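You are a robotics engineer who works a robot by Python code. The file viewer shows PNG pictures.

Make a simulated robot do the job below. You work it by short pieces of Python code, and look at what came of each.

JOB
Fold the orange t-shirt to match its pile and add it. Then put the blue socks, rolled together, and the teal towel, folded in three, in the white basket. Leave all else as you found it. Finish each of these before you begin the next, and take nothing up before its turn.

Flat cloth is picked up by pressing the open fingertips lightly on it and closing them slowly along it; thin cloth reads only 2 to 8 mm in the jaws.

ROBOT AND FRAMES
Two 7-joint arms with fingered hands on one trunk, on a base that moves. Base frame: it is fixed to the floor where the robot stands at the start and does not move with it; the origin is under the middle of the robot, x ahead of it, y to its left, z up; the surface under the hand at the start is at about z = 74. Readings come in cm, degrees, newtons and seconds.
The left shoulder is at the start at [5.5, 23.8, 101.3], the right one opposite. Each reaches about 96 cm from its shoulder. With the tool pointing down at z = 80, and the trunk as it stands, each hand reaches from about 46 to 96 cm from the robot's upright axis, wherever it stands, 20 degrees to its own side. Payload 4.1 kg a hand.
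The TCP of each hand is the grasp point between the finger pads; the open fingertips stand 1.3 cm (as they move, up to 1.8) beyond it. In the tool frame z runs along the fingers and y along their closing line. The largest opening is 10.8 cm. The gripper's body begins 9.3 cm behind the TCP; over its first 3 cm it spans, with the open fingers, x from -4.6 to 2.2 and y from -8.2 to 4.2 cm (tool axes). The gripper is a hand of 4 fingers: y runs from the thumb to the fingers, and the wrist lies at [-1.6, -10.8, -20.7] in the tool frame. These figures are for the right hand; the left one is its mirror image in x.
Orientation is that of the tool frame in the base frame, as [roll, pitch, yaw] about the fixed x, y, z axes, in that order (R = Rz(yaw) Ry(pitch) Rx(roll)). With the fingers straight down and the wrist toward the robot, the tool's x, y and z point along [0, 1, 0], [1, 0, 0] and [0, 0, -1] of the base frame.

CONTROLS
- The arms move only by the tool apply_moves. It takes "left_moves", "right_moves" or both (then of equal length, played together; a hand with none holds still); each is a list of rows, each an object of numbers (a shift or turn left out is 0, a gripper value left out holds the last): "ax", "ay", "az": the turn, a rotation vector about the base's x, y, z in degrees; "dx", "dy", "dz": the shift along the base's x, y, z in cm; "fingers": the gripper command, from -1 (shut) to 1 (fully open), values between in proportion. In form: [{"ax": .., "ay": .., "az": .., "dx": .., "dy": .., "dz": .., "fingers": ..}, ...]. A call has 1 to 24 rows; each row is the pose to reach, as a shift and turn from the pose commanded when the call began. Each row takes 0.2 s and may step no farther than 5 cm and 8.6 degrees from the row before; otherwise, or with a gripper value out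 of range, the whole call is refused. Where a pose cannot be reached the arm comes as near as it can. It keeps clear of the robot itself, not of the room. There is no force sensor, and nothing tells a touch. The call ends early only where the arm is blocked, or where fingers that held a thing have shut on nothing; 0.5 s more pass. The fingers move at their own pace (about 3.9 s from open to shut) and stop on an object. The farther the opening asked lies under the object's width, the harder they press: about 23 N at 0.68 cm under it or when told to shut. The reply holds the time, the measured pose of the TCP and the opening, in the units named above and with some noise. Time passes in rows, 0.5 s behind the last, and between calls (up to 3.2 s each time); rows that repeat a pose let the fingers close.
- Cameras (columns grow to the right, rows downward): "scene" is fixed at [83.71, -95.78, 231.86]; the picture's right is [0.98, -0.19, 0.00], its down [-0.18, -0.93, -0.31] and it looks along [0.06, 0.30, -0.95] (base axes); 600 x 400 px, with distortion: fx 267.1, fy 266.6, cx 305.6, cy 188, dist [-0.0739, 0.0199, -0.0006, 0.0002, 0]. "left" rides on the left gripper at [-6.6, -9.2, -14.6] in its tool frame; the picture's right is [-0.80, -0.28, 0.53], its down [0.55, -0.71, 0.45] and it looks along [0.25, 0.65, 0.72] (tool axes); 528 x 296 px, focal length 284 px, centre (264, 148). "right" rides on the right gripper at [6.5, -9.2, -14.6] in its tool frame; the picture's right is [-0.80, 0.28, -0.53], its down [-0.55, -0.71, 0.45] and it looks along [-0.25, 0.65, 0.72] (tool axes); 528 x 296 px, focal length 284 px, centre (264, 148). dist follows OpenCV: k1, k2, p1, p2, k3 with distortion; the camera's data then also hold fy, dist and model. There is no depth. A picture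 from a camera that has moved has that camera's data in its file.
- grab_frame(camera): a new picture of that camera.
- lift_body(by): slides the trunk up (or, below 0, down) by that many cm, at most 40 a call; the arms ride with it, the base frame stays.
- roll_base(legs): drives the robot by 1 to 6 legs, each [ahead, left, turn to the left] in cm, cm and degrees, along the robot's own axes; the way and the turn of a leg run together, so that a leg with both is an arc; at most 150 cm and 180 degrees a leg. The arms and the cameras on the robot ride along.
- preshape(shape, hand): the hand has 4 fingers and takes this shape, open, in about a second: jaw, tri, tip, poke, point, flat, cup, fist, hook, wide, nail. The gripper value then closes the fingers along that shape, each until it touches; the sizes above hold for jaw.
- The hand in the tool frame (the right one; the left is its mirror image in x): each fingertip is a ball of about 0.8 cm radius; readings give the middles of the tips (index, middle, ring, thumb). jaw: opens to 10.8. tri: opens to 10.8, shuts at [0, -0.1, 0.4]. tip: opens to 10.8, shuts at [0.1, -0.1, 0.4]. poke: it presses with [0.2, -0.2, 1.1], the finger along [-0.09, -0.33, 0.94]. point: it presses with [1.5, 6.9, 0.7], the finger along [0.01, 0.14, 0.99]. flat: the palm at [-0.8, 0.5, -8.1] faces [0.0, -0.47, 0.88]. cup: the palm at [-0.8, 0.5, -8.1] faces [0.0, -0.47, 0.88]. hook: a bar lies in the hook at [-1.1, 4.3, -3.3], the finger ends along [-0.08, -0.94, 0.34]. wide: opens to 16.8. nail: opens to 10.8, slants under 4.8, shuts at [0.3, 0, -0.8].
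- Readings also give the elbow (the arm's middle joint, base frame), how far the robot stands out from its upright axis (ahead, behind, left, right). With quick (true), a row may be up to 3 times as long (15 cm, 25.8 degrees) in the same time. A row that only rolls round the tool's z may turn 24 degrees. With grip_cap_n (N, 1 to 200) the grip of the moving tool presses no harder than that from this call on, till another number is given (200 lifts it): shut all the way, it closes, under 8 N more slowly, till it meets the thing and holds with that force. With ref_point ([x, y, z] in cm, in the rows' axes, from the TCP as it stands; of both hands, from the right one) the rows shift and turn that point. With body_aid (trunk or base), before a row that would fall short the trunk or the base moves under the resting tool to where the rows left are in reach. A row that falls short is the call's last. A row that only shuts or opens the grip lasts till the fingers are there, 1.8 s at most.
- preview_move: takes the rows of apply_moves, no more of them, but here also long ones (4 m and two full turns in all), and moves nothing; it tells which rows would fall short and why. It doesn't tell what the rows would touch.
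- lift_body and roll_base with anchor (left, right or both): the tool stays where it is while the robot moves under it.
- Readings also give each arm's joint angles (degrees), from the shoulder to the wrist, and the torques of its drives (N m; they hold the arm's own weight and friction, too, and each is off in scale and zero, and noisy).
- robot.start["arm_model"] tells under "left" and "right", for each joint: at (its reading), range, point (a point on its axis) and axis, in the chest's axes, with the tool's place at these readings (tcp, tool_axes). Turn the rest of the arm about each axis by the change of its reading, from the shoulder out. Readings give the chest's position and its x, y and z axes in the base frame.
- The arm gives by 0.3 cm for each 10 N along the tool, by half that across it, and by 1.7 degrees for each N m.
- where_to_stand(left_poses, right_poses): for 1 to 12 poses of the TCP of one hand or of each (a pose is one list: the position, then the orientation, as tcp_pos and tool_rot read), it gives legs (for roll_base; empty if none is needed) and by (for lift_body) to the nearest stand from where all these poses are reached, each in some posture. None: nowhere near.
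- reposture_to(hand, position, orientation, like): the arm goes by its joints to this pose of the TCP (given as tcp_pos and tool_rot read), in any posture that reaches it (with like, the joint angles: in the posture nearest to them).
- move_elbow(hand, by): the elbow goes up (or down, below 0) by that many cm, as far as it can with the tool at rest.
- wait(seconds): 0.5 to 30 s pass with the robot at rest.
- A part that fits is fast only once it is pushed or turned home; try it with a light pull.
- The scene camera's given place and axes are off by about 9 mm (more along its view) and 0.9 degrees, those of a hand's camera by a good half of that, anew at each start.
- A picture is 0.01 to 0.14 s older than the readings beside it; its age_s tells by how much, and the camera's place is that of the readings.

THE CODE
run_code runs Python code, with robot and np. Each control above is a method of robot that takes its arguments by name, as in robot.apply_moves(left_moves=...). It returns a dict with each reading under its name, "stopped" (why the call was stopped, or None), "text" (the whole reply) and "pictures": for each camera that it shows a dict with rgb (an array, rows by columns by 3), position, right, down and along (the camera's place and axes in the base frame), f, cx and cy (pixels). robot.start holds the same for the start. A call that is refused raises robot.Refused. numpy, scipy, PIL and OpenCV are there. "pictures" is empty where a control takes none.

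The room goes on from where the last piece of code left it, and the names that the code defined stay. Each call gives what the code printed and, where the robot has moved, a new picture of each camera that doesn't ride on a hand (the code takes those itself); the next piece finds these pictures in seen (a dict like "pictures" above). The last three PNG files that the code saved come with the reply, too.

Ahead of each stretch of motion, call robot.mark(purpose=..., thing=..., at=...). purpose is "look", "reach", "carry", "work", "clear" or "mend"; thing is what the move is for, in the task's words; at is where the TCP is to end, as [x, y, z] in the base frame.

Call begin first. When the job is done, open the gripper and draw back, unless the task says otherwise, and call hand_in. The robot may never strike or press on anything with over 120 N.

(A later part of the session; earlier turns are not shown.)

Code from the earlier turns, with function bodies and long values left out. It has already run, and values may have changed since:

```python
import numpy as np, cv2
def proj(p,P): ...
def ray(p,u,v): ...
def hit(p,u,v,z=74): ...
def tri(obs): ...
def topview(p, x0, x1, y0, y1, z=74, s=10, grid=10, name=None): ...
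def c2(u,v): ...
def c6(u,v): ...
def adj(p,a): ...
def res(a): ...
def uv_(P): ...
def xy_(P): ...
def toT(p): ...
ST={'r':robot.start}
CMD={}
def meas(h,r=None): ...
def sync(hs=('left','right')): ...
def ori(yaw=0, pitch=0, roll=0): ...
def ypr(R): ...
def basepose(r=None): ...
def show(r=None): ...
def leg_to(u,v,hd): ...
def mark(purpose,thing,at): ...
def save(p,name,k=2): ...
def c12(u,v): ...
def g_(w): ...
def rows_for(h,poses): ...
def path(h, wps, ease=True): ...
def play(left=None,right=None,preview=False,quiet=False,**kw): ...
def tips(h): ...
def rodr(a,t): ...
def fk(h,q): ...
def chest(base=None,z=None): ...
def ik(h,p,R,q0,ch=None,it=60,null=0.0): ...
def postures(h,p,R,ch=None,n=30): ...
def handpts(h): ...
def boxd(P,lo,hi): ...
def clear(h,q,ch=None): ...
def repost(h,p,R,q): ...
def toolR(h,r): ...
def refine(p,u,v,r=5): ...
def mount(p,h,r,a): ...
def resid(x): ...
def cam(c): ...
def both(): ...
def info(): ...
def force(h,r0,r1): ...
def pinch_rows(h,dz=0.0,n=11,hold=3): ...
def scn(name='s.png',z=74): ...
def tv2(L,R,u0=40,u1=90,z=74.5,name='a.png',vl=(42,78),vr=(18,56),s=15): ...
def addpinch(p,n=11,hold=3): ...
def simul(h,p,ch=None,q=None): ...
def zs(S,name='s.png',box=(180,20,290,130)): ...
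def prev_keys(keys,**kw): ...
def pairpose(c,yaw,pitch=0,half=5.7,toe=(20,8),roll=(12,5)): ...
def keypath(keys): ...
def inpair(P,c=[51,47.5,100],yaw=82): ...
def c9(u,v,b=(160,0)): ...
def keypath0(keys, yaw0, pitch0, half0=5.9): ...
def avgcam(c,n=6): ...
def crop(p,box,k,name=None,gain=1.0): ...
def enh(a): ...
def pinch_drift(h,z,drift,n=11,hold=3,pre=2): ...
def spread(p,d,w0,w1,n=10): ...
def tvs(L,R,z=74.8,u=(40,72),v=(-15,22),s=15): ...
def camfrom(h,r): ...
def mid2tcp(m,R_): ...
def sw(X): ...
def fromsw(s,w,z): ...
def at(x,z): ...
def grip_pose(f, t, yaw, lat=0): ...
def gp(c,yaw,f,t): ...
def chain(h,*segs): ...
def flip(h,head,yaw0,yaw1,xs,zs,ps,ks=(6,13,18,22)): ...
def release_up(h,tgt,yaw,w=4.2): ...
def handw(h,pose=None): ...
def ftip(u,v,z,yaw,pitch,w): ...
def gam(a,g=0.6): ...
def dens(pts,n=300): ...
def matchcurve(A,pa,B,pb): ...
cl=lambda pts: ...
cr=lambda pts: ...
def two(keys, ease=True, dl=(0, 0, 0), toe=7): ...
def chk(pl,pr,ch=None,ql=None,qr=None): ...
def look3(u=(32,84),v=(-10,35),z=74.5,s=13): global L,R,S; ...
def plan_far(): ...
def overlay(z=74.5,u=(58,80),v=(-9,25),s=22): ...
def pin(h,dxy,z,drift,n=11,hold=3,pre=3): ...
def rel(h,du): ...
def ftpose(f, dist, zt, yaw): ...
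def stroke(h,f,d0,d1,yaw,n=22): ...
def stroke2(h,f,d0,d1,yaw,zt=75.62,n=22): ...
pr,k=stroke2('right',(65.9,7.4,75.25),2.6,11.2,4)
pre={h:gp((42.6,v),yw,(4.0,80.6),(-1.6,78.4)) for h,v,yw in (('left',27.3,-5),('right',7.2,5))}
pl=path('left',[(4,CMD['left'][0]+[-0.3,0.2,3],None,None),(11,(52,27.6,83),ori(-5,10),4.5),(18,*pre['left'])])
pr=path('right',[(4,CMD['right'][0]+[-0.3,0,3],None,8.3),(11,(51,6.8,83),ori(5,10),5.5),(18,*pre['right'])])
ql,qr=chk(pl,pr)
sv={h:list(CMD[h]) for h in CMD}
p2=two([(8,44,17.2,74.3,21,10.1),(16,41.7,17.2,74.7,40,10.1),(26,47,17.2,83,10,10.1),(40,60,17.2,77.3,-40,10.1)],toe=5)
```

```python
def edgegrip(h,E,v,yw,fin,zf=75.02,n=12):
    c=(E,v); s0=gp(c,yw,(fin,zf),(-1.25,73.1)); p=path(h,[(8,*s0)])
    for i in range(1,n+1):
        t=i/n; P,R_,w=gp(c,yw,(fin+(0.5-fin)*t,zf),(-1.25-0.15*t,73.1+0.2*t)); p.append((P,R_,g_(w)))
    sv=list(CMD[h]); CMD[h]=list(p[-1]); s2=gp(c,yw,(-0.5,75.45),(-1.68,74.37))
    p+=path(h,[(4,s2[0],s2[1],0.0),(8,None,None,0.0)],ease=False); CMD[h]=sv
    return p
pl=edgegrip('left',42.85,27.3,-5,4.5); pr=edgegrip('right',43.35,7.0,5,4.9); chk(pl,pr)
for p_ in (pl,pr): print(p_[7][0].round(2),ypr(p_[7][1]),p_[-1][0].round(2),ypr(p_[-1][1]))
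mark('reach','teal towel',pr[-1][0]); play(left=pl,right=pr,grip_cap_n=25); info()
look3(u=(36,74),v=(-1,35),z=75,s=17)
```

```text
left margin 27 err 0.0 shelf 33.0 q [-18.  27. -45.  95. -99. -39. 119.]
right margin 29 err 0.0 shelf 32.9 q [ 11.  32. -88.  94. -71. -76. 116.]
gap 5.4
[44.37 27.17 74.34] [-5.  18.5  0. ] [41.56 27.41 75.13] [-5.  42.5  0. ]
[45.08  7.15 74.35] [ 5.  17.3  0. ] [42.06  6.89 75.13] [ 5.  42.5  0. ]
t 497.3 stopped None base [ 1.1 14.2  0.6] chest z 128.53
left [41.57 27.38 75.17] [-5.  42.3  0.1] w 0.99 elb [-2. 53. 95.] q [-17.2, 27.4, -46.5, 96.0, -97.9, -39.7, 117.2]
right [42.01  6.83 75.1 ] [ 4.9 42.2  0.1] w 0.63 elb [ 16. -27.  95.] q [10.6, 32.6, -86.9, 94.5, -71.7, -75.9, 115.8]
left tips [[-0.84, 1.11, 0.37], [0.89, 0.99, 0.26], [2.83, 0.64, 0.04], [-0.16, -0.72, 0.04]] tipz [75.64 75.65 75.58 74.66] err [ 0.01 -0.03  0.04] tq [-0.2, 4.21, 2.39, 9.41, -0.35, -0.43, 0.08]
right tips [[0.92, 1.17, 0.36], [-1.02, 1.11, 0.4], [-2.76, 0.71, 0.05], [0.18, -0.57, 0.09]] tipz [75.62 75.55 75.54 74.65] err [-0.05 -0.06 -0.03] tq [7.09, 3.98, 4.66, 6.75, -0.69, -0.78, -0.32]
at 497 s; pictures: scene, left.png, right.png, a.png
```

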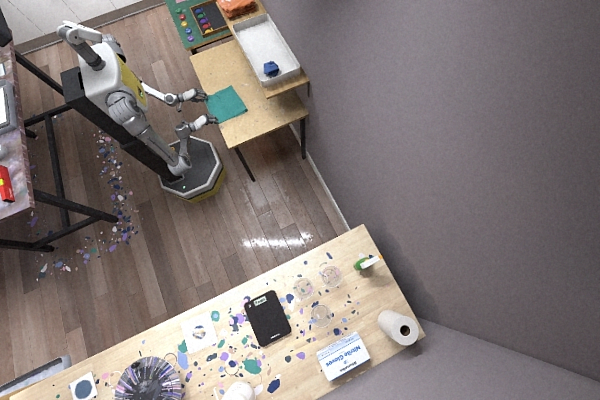

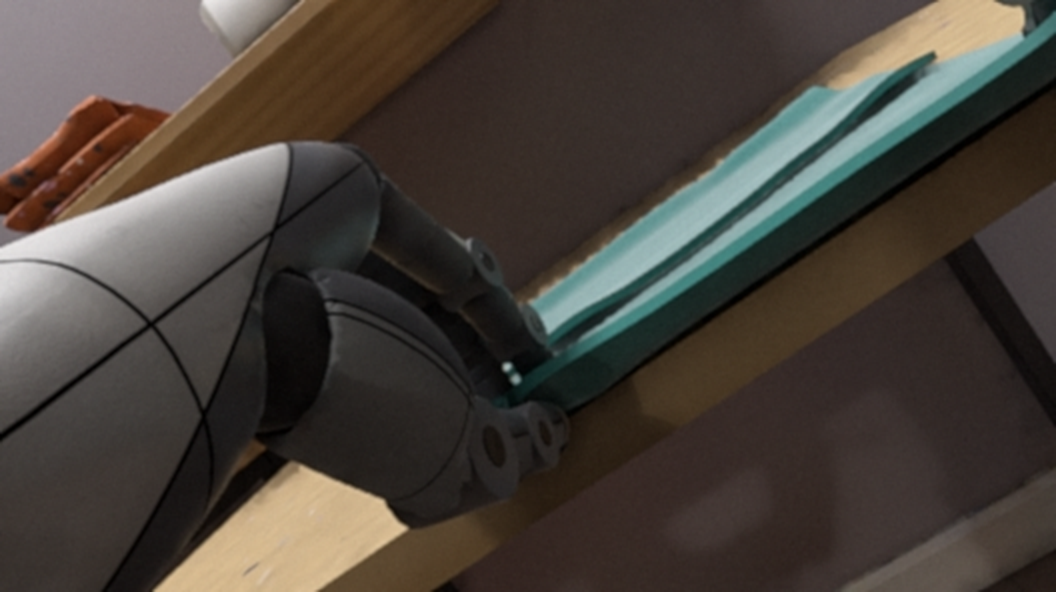

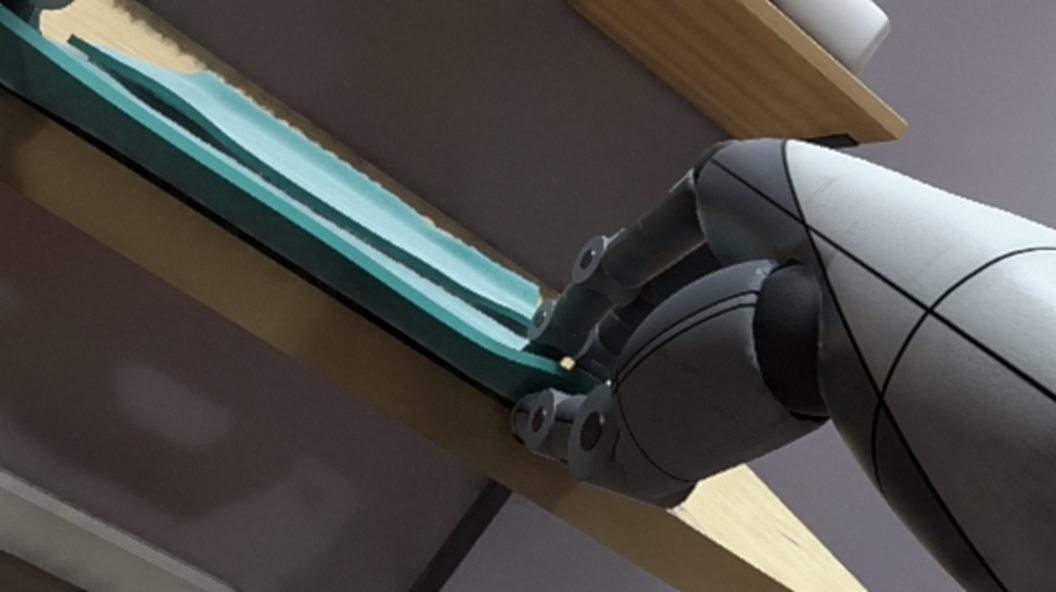

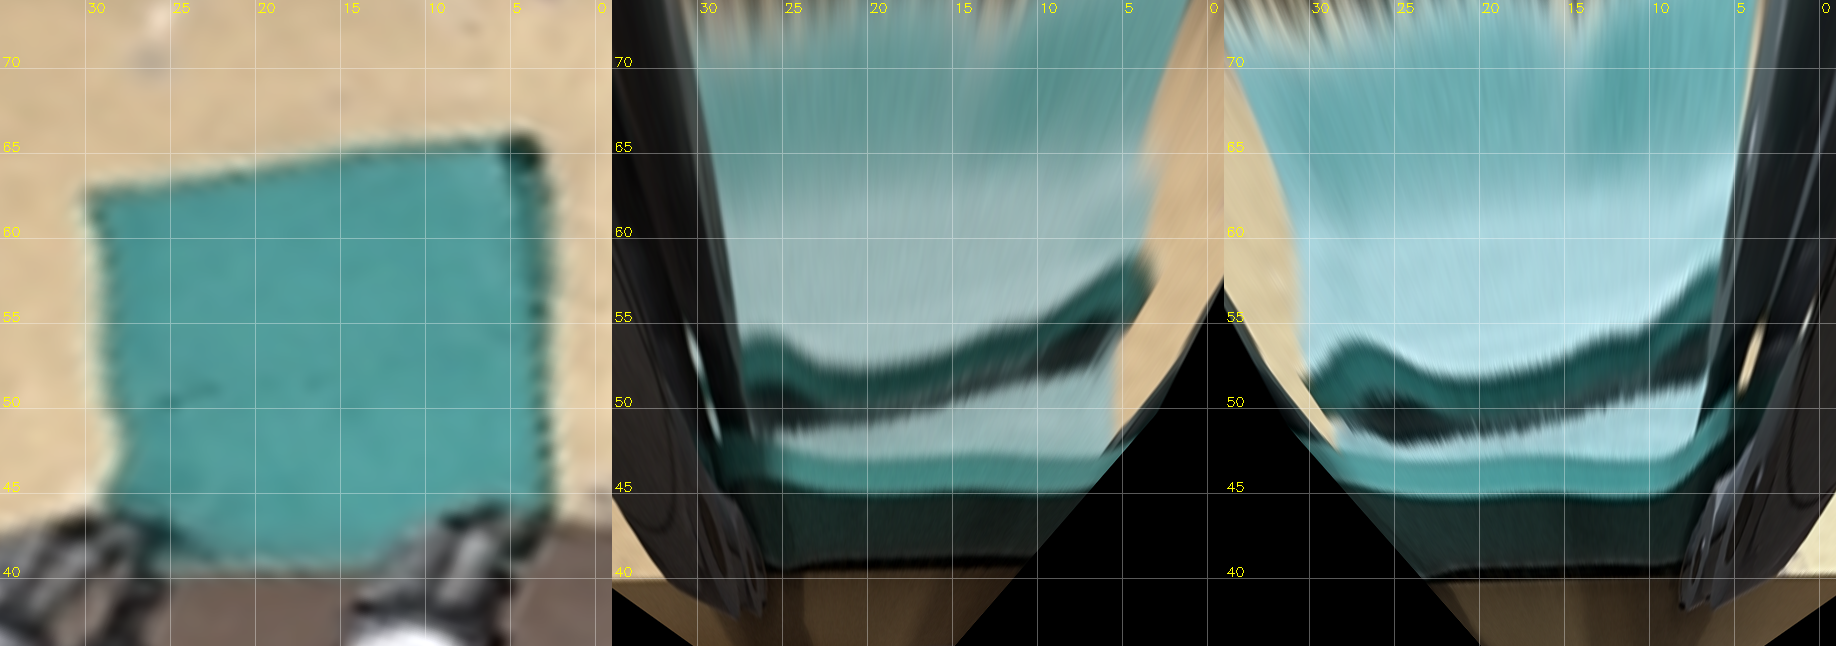

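```python
pl=path('left',[(6,(43.6,27.4,79.4),ori(-5,26),None),(12,(49.5,27.5,82.3),ori(-4,0),None),(18,(54.9,27.6,80.8),ori(-3,-25),None),(24,(57.9,27.7,77.5),ori(-2,-38),None)])
pr=path('right',[(6,(44.4,6.9,79.9),ori(5,26),None),(12,(51,7.1,83.4),ori(7,0),None),(18,(57.5,7.3,81.6),ori(9,-25),None),(24,(60.9,7.5,77.5),ori(10,-38),None)])
chk(pl,pr); mark('work','teal towel',pr[-1][0]); play(left=pl,right=pr)
look3(u=(40,72),v=(-1,35),z=75.4,s=17)
```

```text
left margin 14 err 0.0 shelf 8.4 q [  32.   14.  -34.   81.   30. -100.   37.]
right margin 23 err 0.0 shelf 5.3 q [ 50.  21. -63.  74.  55. -83.  47.]
gap 3.5
t 502.6 stopped None base [ 1.1 14.2  0.6] chest z 128.53
left [57.9  27.63 77.55] [ -1.8 -37.9   0. ] w 0.11 elb [31. 43. 98.] q [30.7, 13.3, -32.3, 83.1, 28.5, -101.0, 37.0]
right [60.89  7.47 77.42] [  9.9 -38.    0. ] w 0.44 elb [ 40. -16. 106.] q [49.3, 21.5, -62.6, 75.9, 54.2, -83.9, 48.4]
at 504 s; pictures: scene, left.png, right.png, a.png
```

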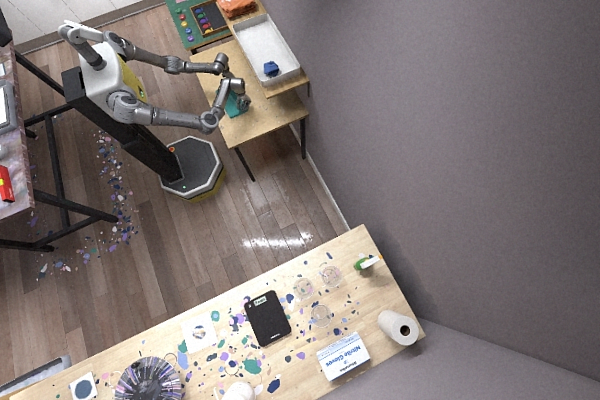

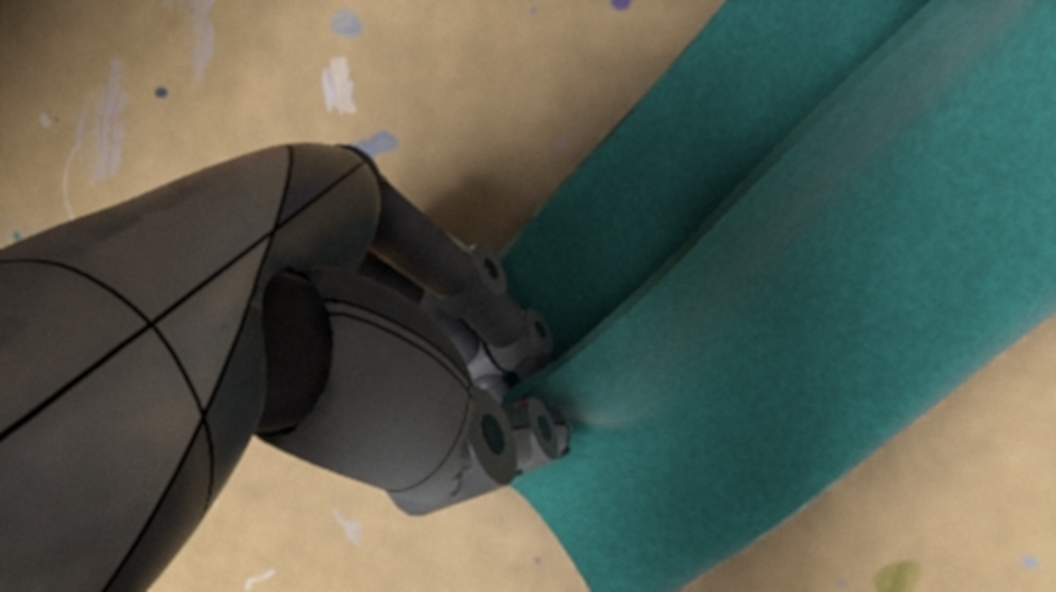

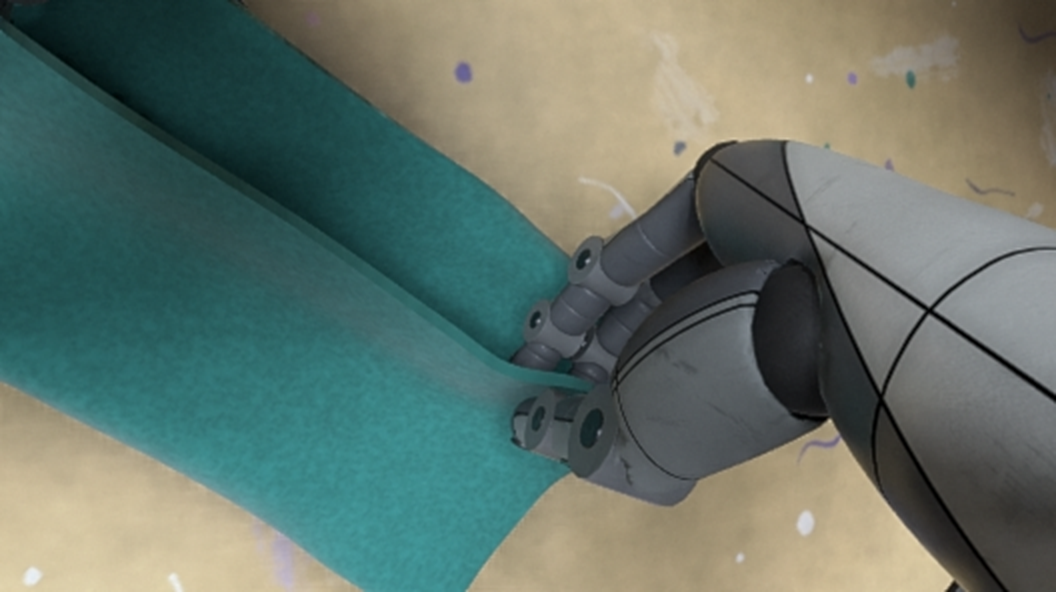

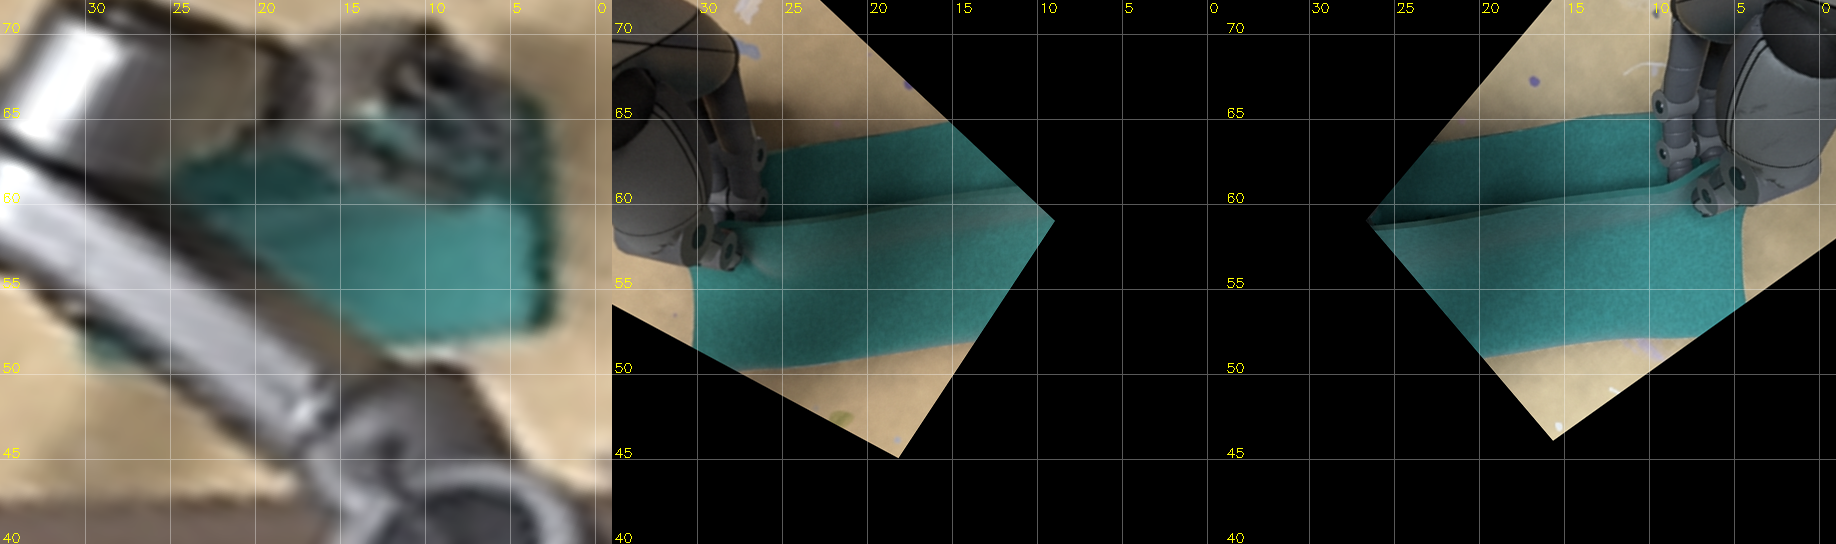

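```python
def rel2(h,du,tv):
    P,R_,g=CMD[h]; y=R_.apply([0,1,0]); P1=P+[du,0,-0.2]; yw=ypr(R_)[0]
    return chain(h,([(4,P1,None,None)],True),([(5,P1-0.8*y+[0.3,0,0],None,2.4),(10,P1+[2.8,0,1.6],ori(yw,-32),2.8),(14,P1+[1.5,0,5],ori(yw,-14),3.5),(22,(51,tv,85),ori(np.sign(17-tv)*5,5),4.5)],False))
pl,pr=rel2('left',1.0,28.5),rel2('right',1.5,6); chk(pl,pr)
mark('clear','teal towel',pr[-1][0]); play(left=pl,right=pr)
look3(u=(40,72),v=(-1,35),z=75.4,s=17)
```

```text
left margin 15 err 0.0 shelf 6.3 q [  5.  23. -41. 124.  -8. -80.  44.]
right margin 21 err 0.0 shelf 2.7 q [ 27.  36. -70. 123.  -4. -85.  77.]
gap 3.5
t 511.2 stopped None base [ 1.1 14.2  0.6] chest z 128.58
left [50.93 28.44 84.95] [-4.8  5.1 -0.2] w 4.41 elb [14. 51. 93.] q [4.9, 23.1, -41.6, 124.1, -8.1, -80.0, 44.2]
right [50.98  5.94 85.  ] [5.1 4.9 0. ] w 4.41 elb [ 27. -28. 101.] q [27.0, 36.3, -69.9, 123.4, -4.1, -84.8, 77.7]
at 511 s; pictures: scene, left.png, right.png, a.png
```

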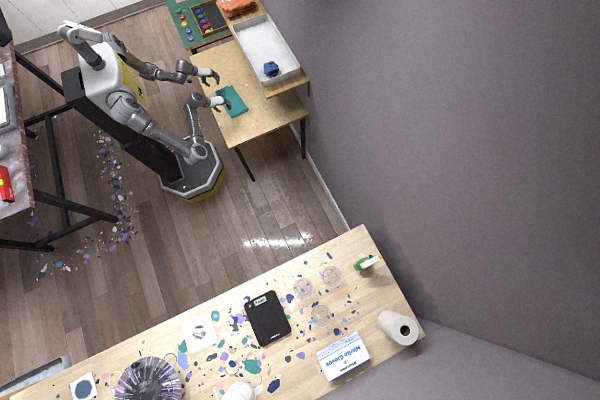

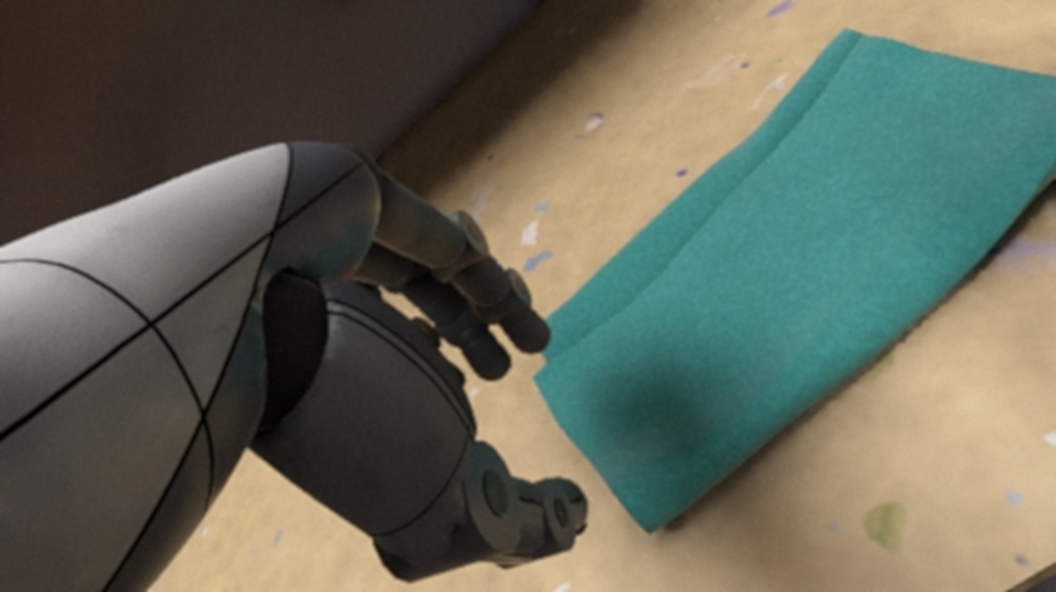

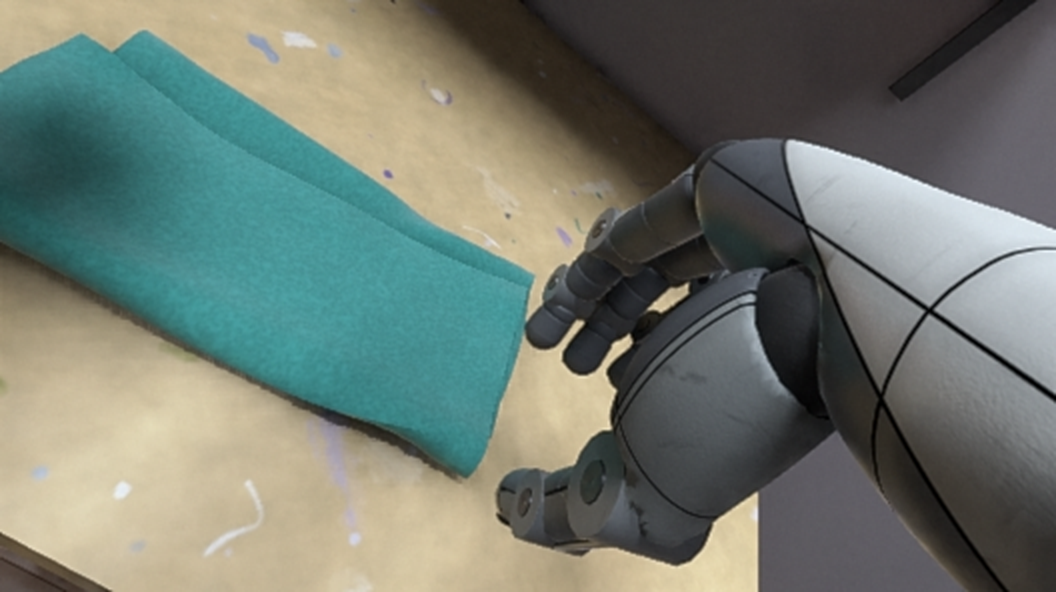

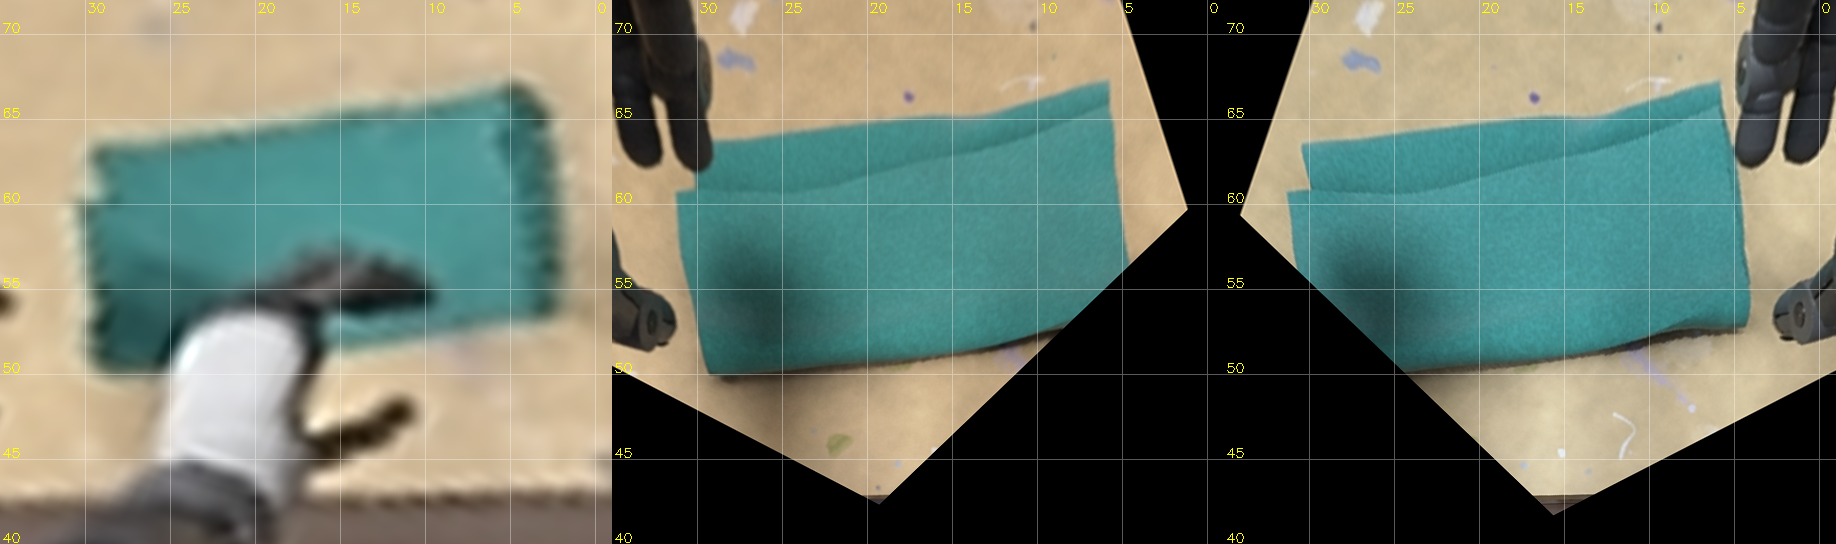

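```python
def slide(h,u0,v,y0,y1,E,zf=75.82):
    a0=gp((u0,v),y0,(0,79),(-7.2,78.6)); a1=gp((u0,v),y0,(0,zf),(-7.2,75.6))
    b1=gp((E+5.9,v),y1,(0,zf),(-7.2,75.6))
    return chain(h,([(7,*a0),(12,*a1)],True),([(14,*b1)],True))
pl=slide('left',54.9,26.8,1,-5,42.85); pr=slide('right',57.3,7.6,11,5,43.35); chk(pl,pr)
mark('reach','teal towel',pr[-1][0]); play(left=pl,right=pr); info()
look3(u=(36,68),v=(-1,35),z=75.2,s=17)
```

```text
left margin 21 err 0.0 shelf 22.7 q [ -3.  22. -47. 116. -15. -70.  48.]
right margin 22 err 0.0 shelf 22.4 q [ 20.  32. -75. 114. -12. -79.  81.]
gap 4.6
t 517.2 stopped None base [ 1.1 14.2  0.6] chest z 128.55
left [45.12 27.11 76.11] [-4.9  1.8  0.2] w 5.6 elb [ 8. 51. 92.] q [-3.3, 22.5, -47.2, 116.7, -15.7, -70.5, 48.6]
right [45.63  7.26 76.1 ] [5.1 1.7 0. ] w 5.59 elb [ 22. -27.  97.] q [19.3, 32.7, -74.9, 114.9, -12.0, -78.7, 80.7]
left tips [[-0.92, 3.6, 0.36], [0.9, 3.61, 0.38], [2.78, 3.61, 0.02], [0.3, -3.65, 0.26]] tipz [75.86 75.85 76.21 75.74] err [-0.03 -0.01  0.1 ] tq [5.75, 2.07, 3.26, 9.14, -0.98, 0.32, 0.05]
right tips [[0.9, 3.65, 0.43], [-0.95, 3.6, 0.39], [-2.7, 3.64, 0.18], [-0.3, -3.68, 0.4]] tipz [75.78 75.82 76.03 75.59] err [-0.02 -0.03  0.09] tq [9.25, 2.52, 5.46, 6.2, -0.48, -0.14, -0.31]
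at 517 s; pictures: scene, left.png, right.png, a.png
```

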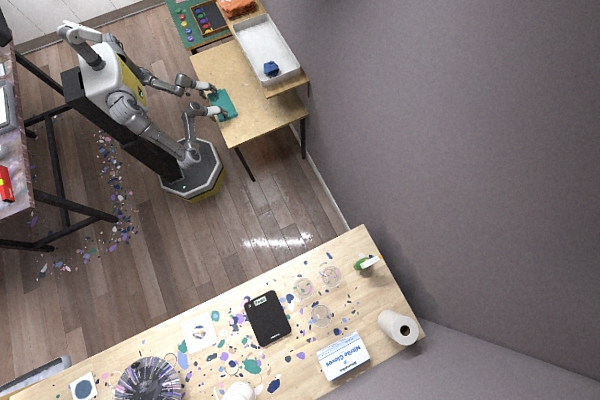

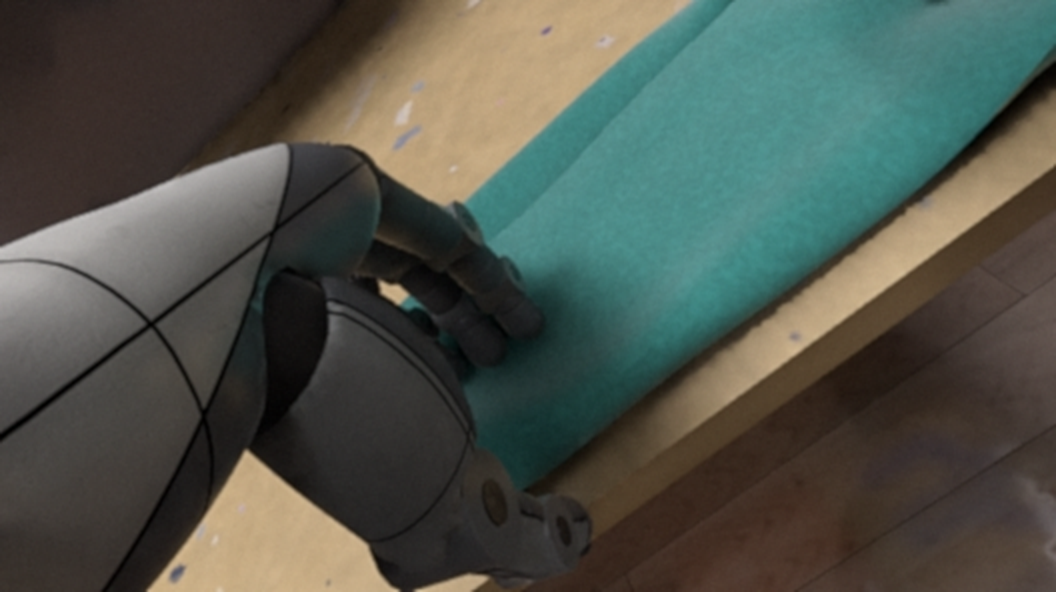

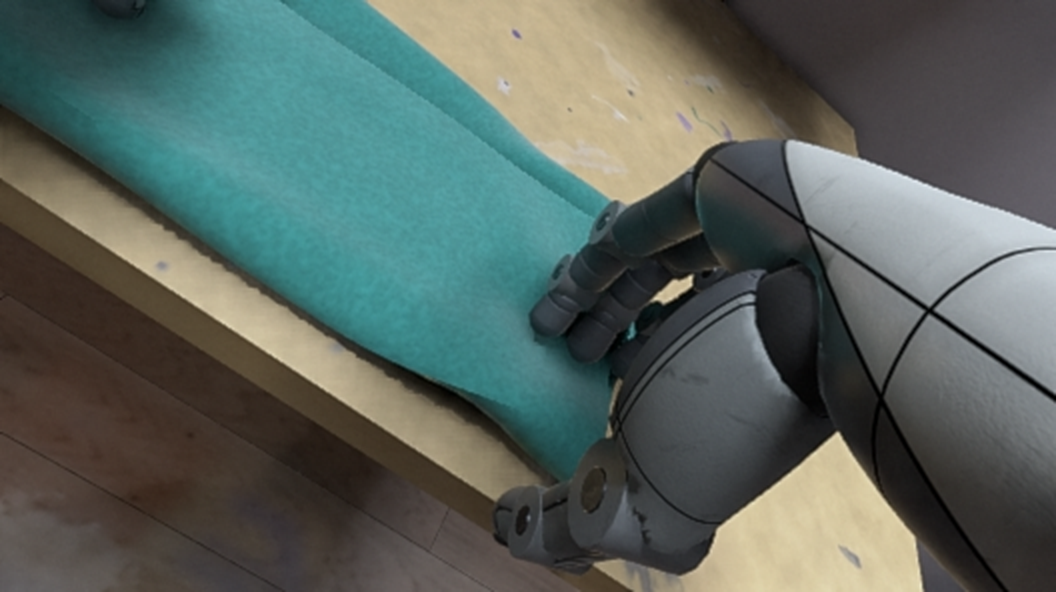

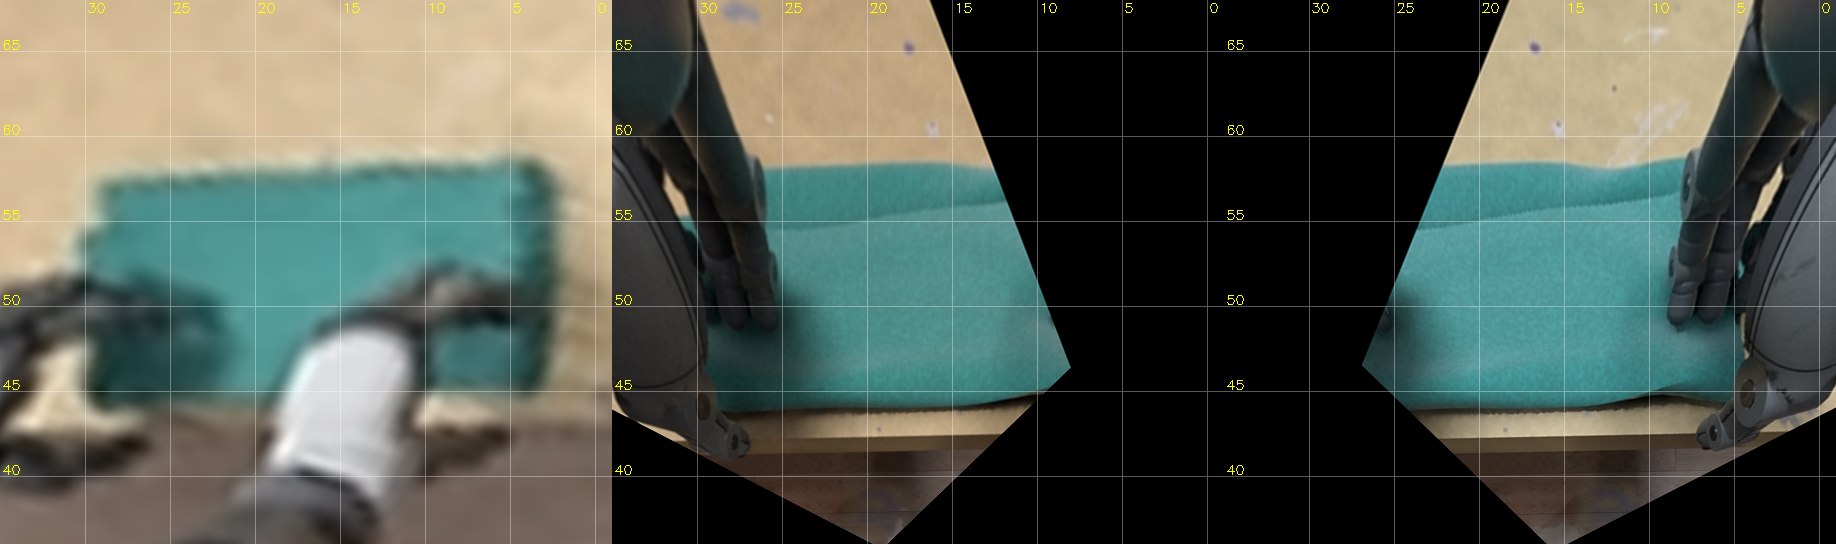

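```python
def edgegrip3(h,E,v,yw,zf=75.85,n=13):
    c=(E,v); s0=gp(c,yw,(5.6,zf),(-1.3,73.1)); p=path(h,[(5,*s0)],ease=False)
    for i in range(1,n+1):
        t=i/n; P,R_,w=gp(c,yw,(5.6+(0.5-5.6)*t,zf),(-1.3-0.5*t,73.1+0.4*t)); p.append((P,R_,g_(w)))
    sv=list(CMD[h]); CMD[h]=list(p[-1]); s2=gp(c,yw,(-0.3,76.1),(-2.2,74.4))
    p+=path(h,[(4,s2[0],s2[1],0.6),(7,None,None,0.0),(9,None,None,0.0)],ease=False); CMD[h]=sv
    return p
pl=edgegrip3('left',42.85,26.8,-5); pr=edgegrip3('right',43.35,7.6,5); chk(pl,pr)
mark('reach','teal towel',pr[-1][0]); play(left=pl,right=pr,grip_cap_n=20); info()
L,R=both(); S=avgcam('scene',4); topview(S,34,66,-1,35,75.2,20,grid=5,name='s.png'); _=0
```

```text
left margin 29 err 0.0 shelf 32.8 q [ -22.   22.  -39.   97. -104.  -32.  118.]
right margin 31 err 0.0 shelf 32.4 q [  8.  31. -83.  95. -73. -73. 113.]
gap 4.4
t 524.7 stopped None base [ 1.1 14.2  0.6] chest z 128.59
left [41.37 26.92 75.49] [-4.7 41.9 -0.1] w 0.74 elb [-4. 51. 94.] q [-21.4, 22.8, -40.0, 96.7, -103.3, -33.0, 117.6]
right [41.9  7.4 75.4] [ 5.3 42.  -0.3] w 0.63 elb [ 14. -27.  95.] q [8.0, 31.6, -83.4, 94.7, -73.4, -73.2, 113.5]
left tips [[-0.84, 1.13, 0.45], [0.99, 1.24, 0.37], [2.83, 0.67, -0.04], [-0.12, -0.68, 0.1]] tipz [75.91 76.04 75.96 74.96] err [-0.04 -0.01  0.02] tq [-1.38, 2.77, 1.73, 8.79, -0.09, -0.25, 0.05]
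right tips [[0.68, 1.08, 0.49], [-0.85, 1.04, 0.41], [-2.74, 0.71, 0.13], [0.02, -0.86, 0.15]] tipz [75.76 75.79 75.79 74.71] err [-0.01 -0.08 -0.07] tq [5.65, 3.1, 4.37, 6.03, -0.34, -0.57, -0.34]
at 525 s; pictures: scene, left.png, right.png, s.png
```

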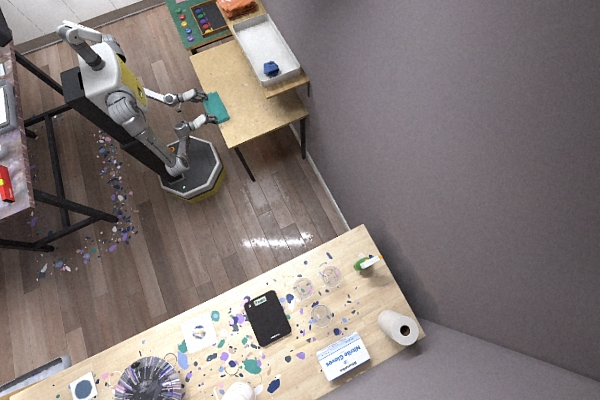

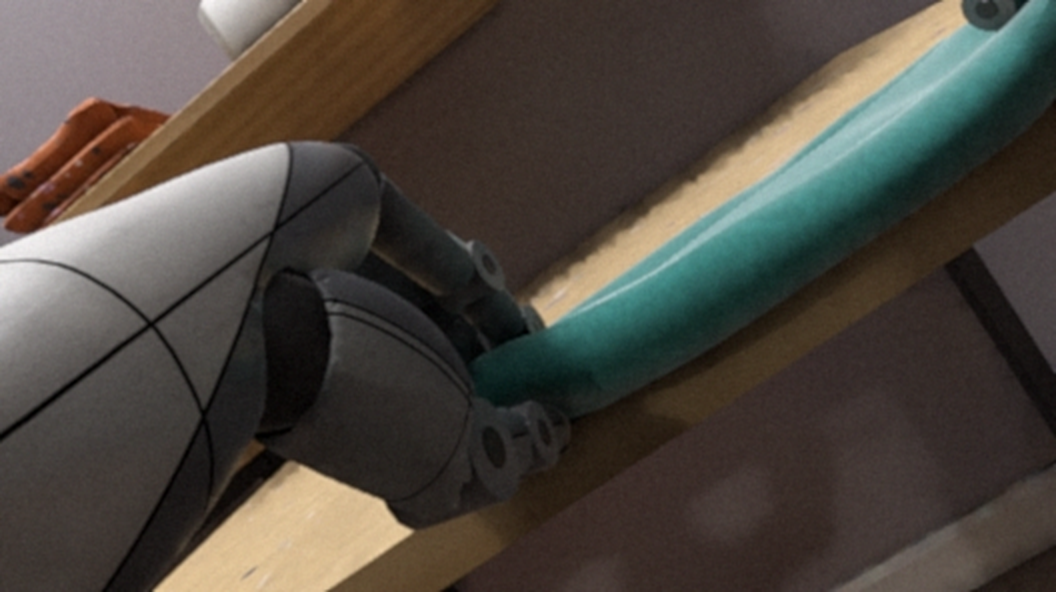

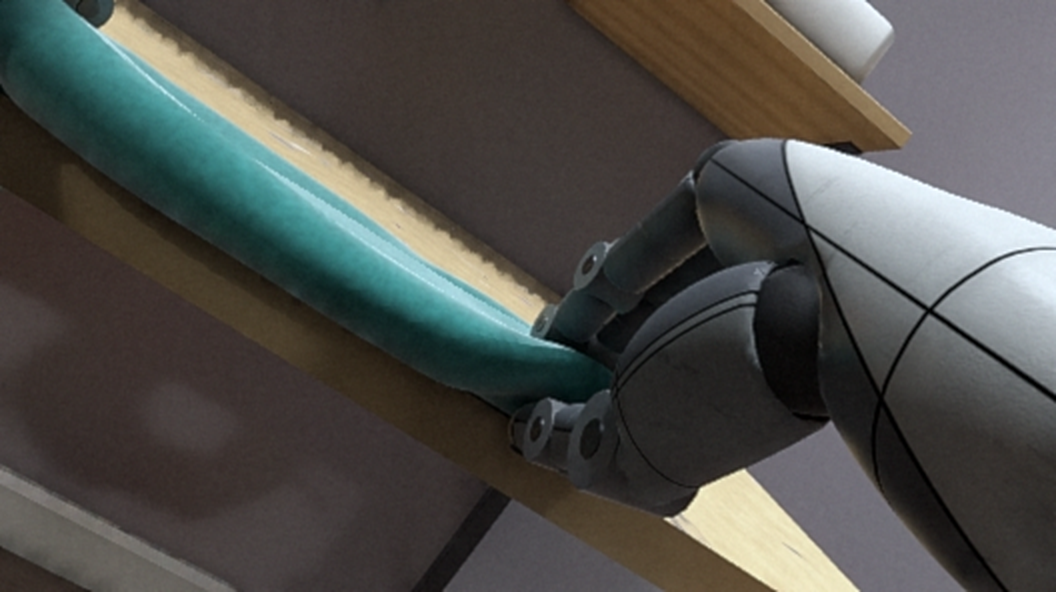

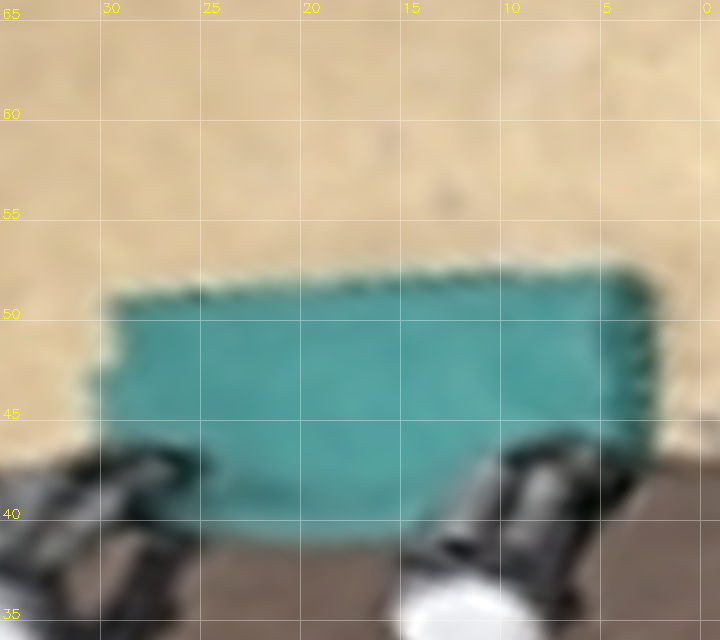

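```python
def tw(keys,**kw): return two(keys,toe=5,dl=(-0.3,0,0),**kw)
sv={h:list(CMD[h]) for h in CMD}
K1=[(7,46.5,17.5,82.5,32,9.75),(13,56,19,95,24,9.75),(19,63,21,112,22,9.75),(25,68,22.5,125,26,9.75),(32,82,22.7,126,26,9.75)]
pl,pr=tw(K1); ql,qr=chk(pl,pr); _=play(left=pl,right=pr,preview=True)
CMD['left']=list(pl[-1]); CMD['right']=list(pr[-1])
K2=[(6,93,22.7,123,25,9.75),(10,94.5,22.7,117,25,9.75),(18,88.5,22.7,110.2,24,9.75)]
p2=tw(K2); chk(*p2,None,ql,qr)
for h in sv: CMD[h]=sv[h]
q=ST['r']['left_joint angles']; q2=ST['r']['right_joint angles']
for (P,R_,g),(P2,R2,g2) in list(zip(pl+p2[0],pr+p2[1]))[::3]:
    q,e,mg,_=ik('left',P,R_,q); q2,e2,mg2,_=ik('right',P2,R2,q2); print(P.round(0),round(mg),round(e,1),q.round(0),'|',round(mg2),round(e2,1),q2.round(0))
```

```text
left margin 11 err 0.0 shelf 5.3 q [ 58.  25. -17.  96.  17. -84.  30.]
right margin 10 err 0.0 shelf 5.0 q [ 71.  22. -41.  88.  17. -82.  53.]
gap 5.0
every row is in reach
left fingertips at the last pose, as now bent (base frame): [[72.3, 51.2, 126.0], [72.1, 53.0, 126.2], [71.2, 54.7, 126.3], [70.4, 51.6, 125.6]]
right fingertips at the last pose, as now bent (base frame): [[77.1, 34.1, 126.0], [77.6, 32.6, 126.1], [77.7, 30.7, 126.2], [75.4, 32.9, 125.4]]
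left margin 32 err 0.0 shelf 0.0 q [ 52.  21. -22.  78.  12. -62.  29.]
right margin 34 err 0.0 shelf 0.0 q [ 64.  17. -47.  69.  10. -61.  55.]
gap 5.1
[41. 27. 76.] 45 0.0 [ -21.   23.  -39.   97. -102.  -32.  116.] | 42 0.0 [  8.  31. -83.  95. -72. -73. 113.]
[43. 27. 78.] 39 0.0 [-25.  16. -34. 103. -87. -23.  95.] | 42 0.0 [  9.  32. -81. 102. -65. -72. 105.]
[46. 27. 82.] 32 0.0 [-21.  16. -37. 112. -56. -33.  63.] | 34 0.0 [ 11.  33. -78. 110. -54. -72.  94.]
[50. 28. 87.] 22 0.0 [ -9.  20. -41. 122. -35. -52.  50.] | 26 0.0 [ 17.  32. -72. 118. -38. -77.  82.]
[55. 29. 95.] 16 0.0 [  5.  21. -38. 128. -18. -71.  42.] | 21 0.0 [ 27.  29. -65. 123. -21. -85.  72.]
[ 59.  30. 103.] 12 0.0 [ 19.  22. -31. 132.  -5. -86.  39.] | 18 0.0 [ 38.  26. -57. 126.  -8. -94.  66.]
[ 63.  31. 112.] 12 0.0 [ 33.  23. -24. 132.   6. -98.  37.] | 13 0.0 [  49.   24.  -48.  124.    3. -102.   62.]
[ 65.  32. 121.] 11 0.0 [  44.   24.  -18.  129.   13. -104.   35.] | 9 0.0 [  58.   22.  -43.  121.    9. -106.   59.]
[ 68.  32. 125.] 13 0.0 [  49.   25.  -15.  124.   15. -102.   34.] | 12 0.0 [  63.   22.  -40.  115.   12. -103.   57.]
[ 74.  32. 126.] 20 0.0 [ 53.  25. -15. 113.  16. -95.  32.] | 20 0.0 [ 66.  22. -39. 105.  14. -95.  55.]
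[ 81.  32. 126.] 30 0.0 [ 58.  25. -16.  98.  17. -85.  30.] | 31 0.0 [ 70.  21. -40.  90.  15. -84.  52.]
[ 85.  32. 126.] 35 0.0 [ 61.  24. -17.  89.  18. -80.  28.] | 37 0.0 [ 73.  20. -40.  81.  17. -78.  51.]
[ 91.  32. 124.] 45 0.0 [ 67.  22. -19.  70.  19. -68.  25.] | 40 0.0 [ 78.  17. -42.  61.  20. -65.  47.]
[ 94.  32. 120.] 44 0.0 [ 67.  21. -20.  63.  19. -61.  25.] | 37 0.0 [ 78.  14. -43.  52.  19. -57.  47.]
[ 94.  32. 116.] 43 0.0 [ 63.  20. -21.  61.  17. -56.  25.] | 36 0.0 [ 75.  13. -45.  50.  16. -53.  49.]
[ 92.  32. 112.] 42 0.0 [ 58.  19. -21.  67.  14. -57.  27.] | 37 0.0 [ 70.  14. -45.  56.  13. -55.  52.]
[ 89.  32. 110.] 43 0.0 [ 52.  20. -21.  77.  12. -61.  28.] | 39 0.0 [ 64.  16. -45.  67.  10. -61.  54.]
at 525 s; pictures: scene
```

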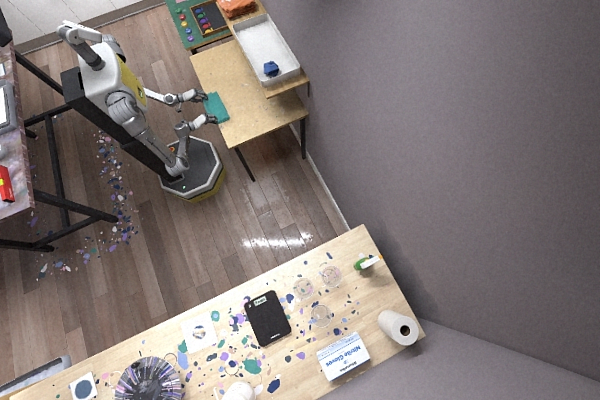

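```python
K1=[(7,46.5,17.5,82.5,32,9.75),(13,56,19,95,24,9.75),(19,62.5,21,112,23,9.75),(24,67,22.5,124.5,27,9.75)]
pl,pr=tw(K1); chk(pl,pr)
mark('carry','teal towel',(88.5,13,110.2)); play(left=pl,right=pr)
L,R=both(); S=avgcam('scene',4); zs(S,box=(200,0,310,100))
```

```text
left margin 11 err 0.0 shelf 5.7 q [  47.   26.  -17.  128.   14. -103.   36.]
right margin 10 err 0.0 shelf 5.4 q [  63.   23.  -43.  119.   11. -105.   60.]
gap 5.0
t 530.7 stopped None base [ 1.1 14.2  0.6] chest z 128.55
left [ 66.66  32.29 124.44] [-5. 27.  0.] w 0.42 elb [ 40.  49. 108.] q [47.5, 25.0, -16.4, 129.1, 13.6, -104.5, 35.4]
right [ 67.04  12.7  124.45] [ 5.3 27.  -0.1] w 0.57 elb [ 45. -16. 116.] q [62.6, 23.6, -42.3, 120.9, 11.1, -105.6, 60.2]
at 531 s; pictures: scene, left.png, right.png, s.png
```

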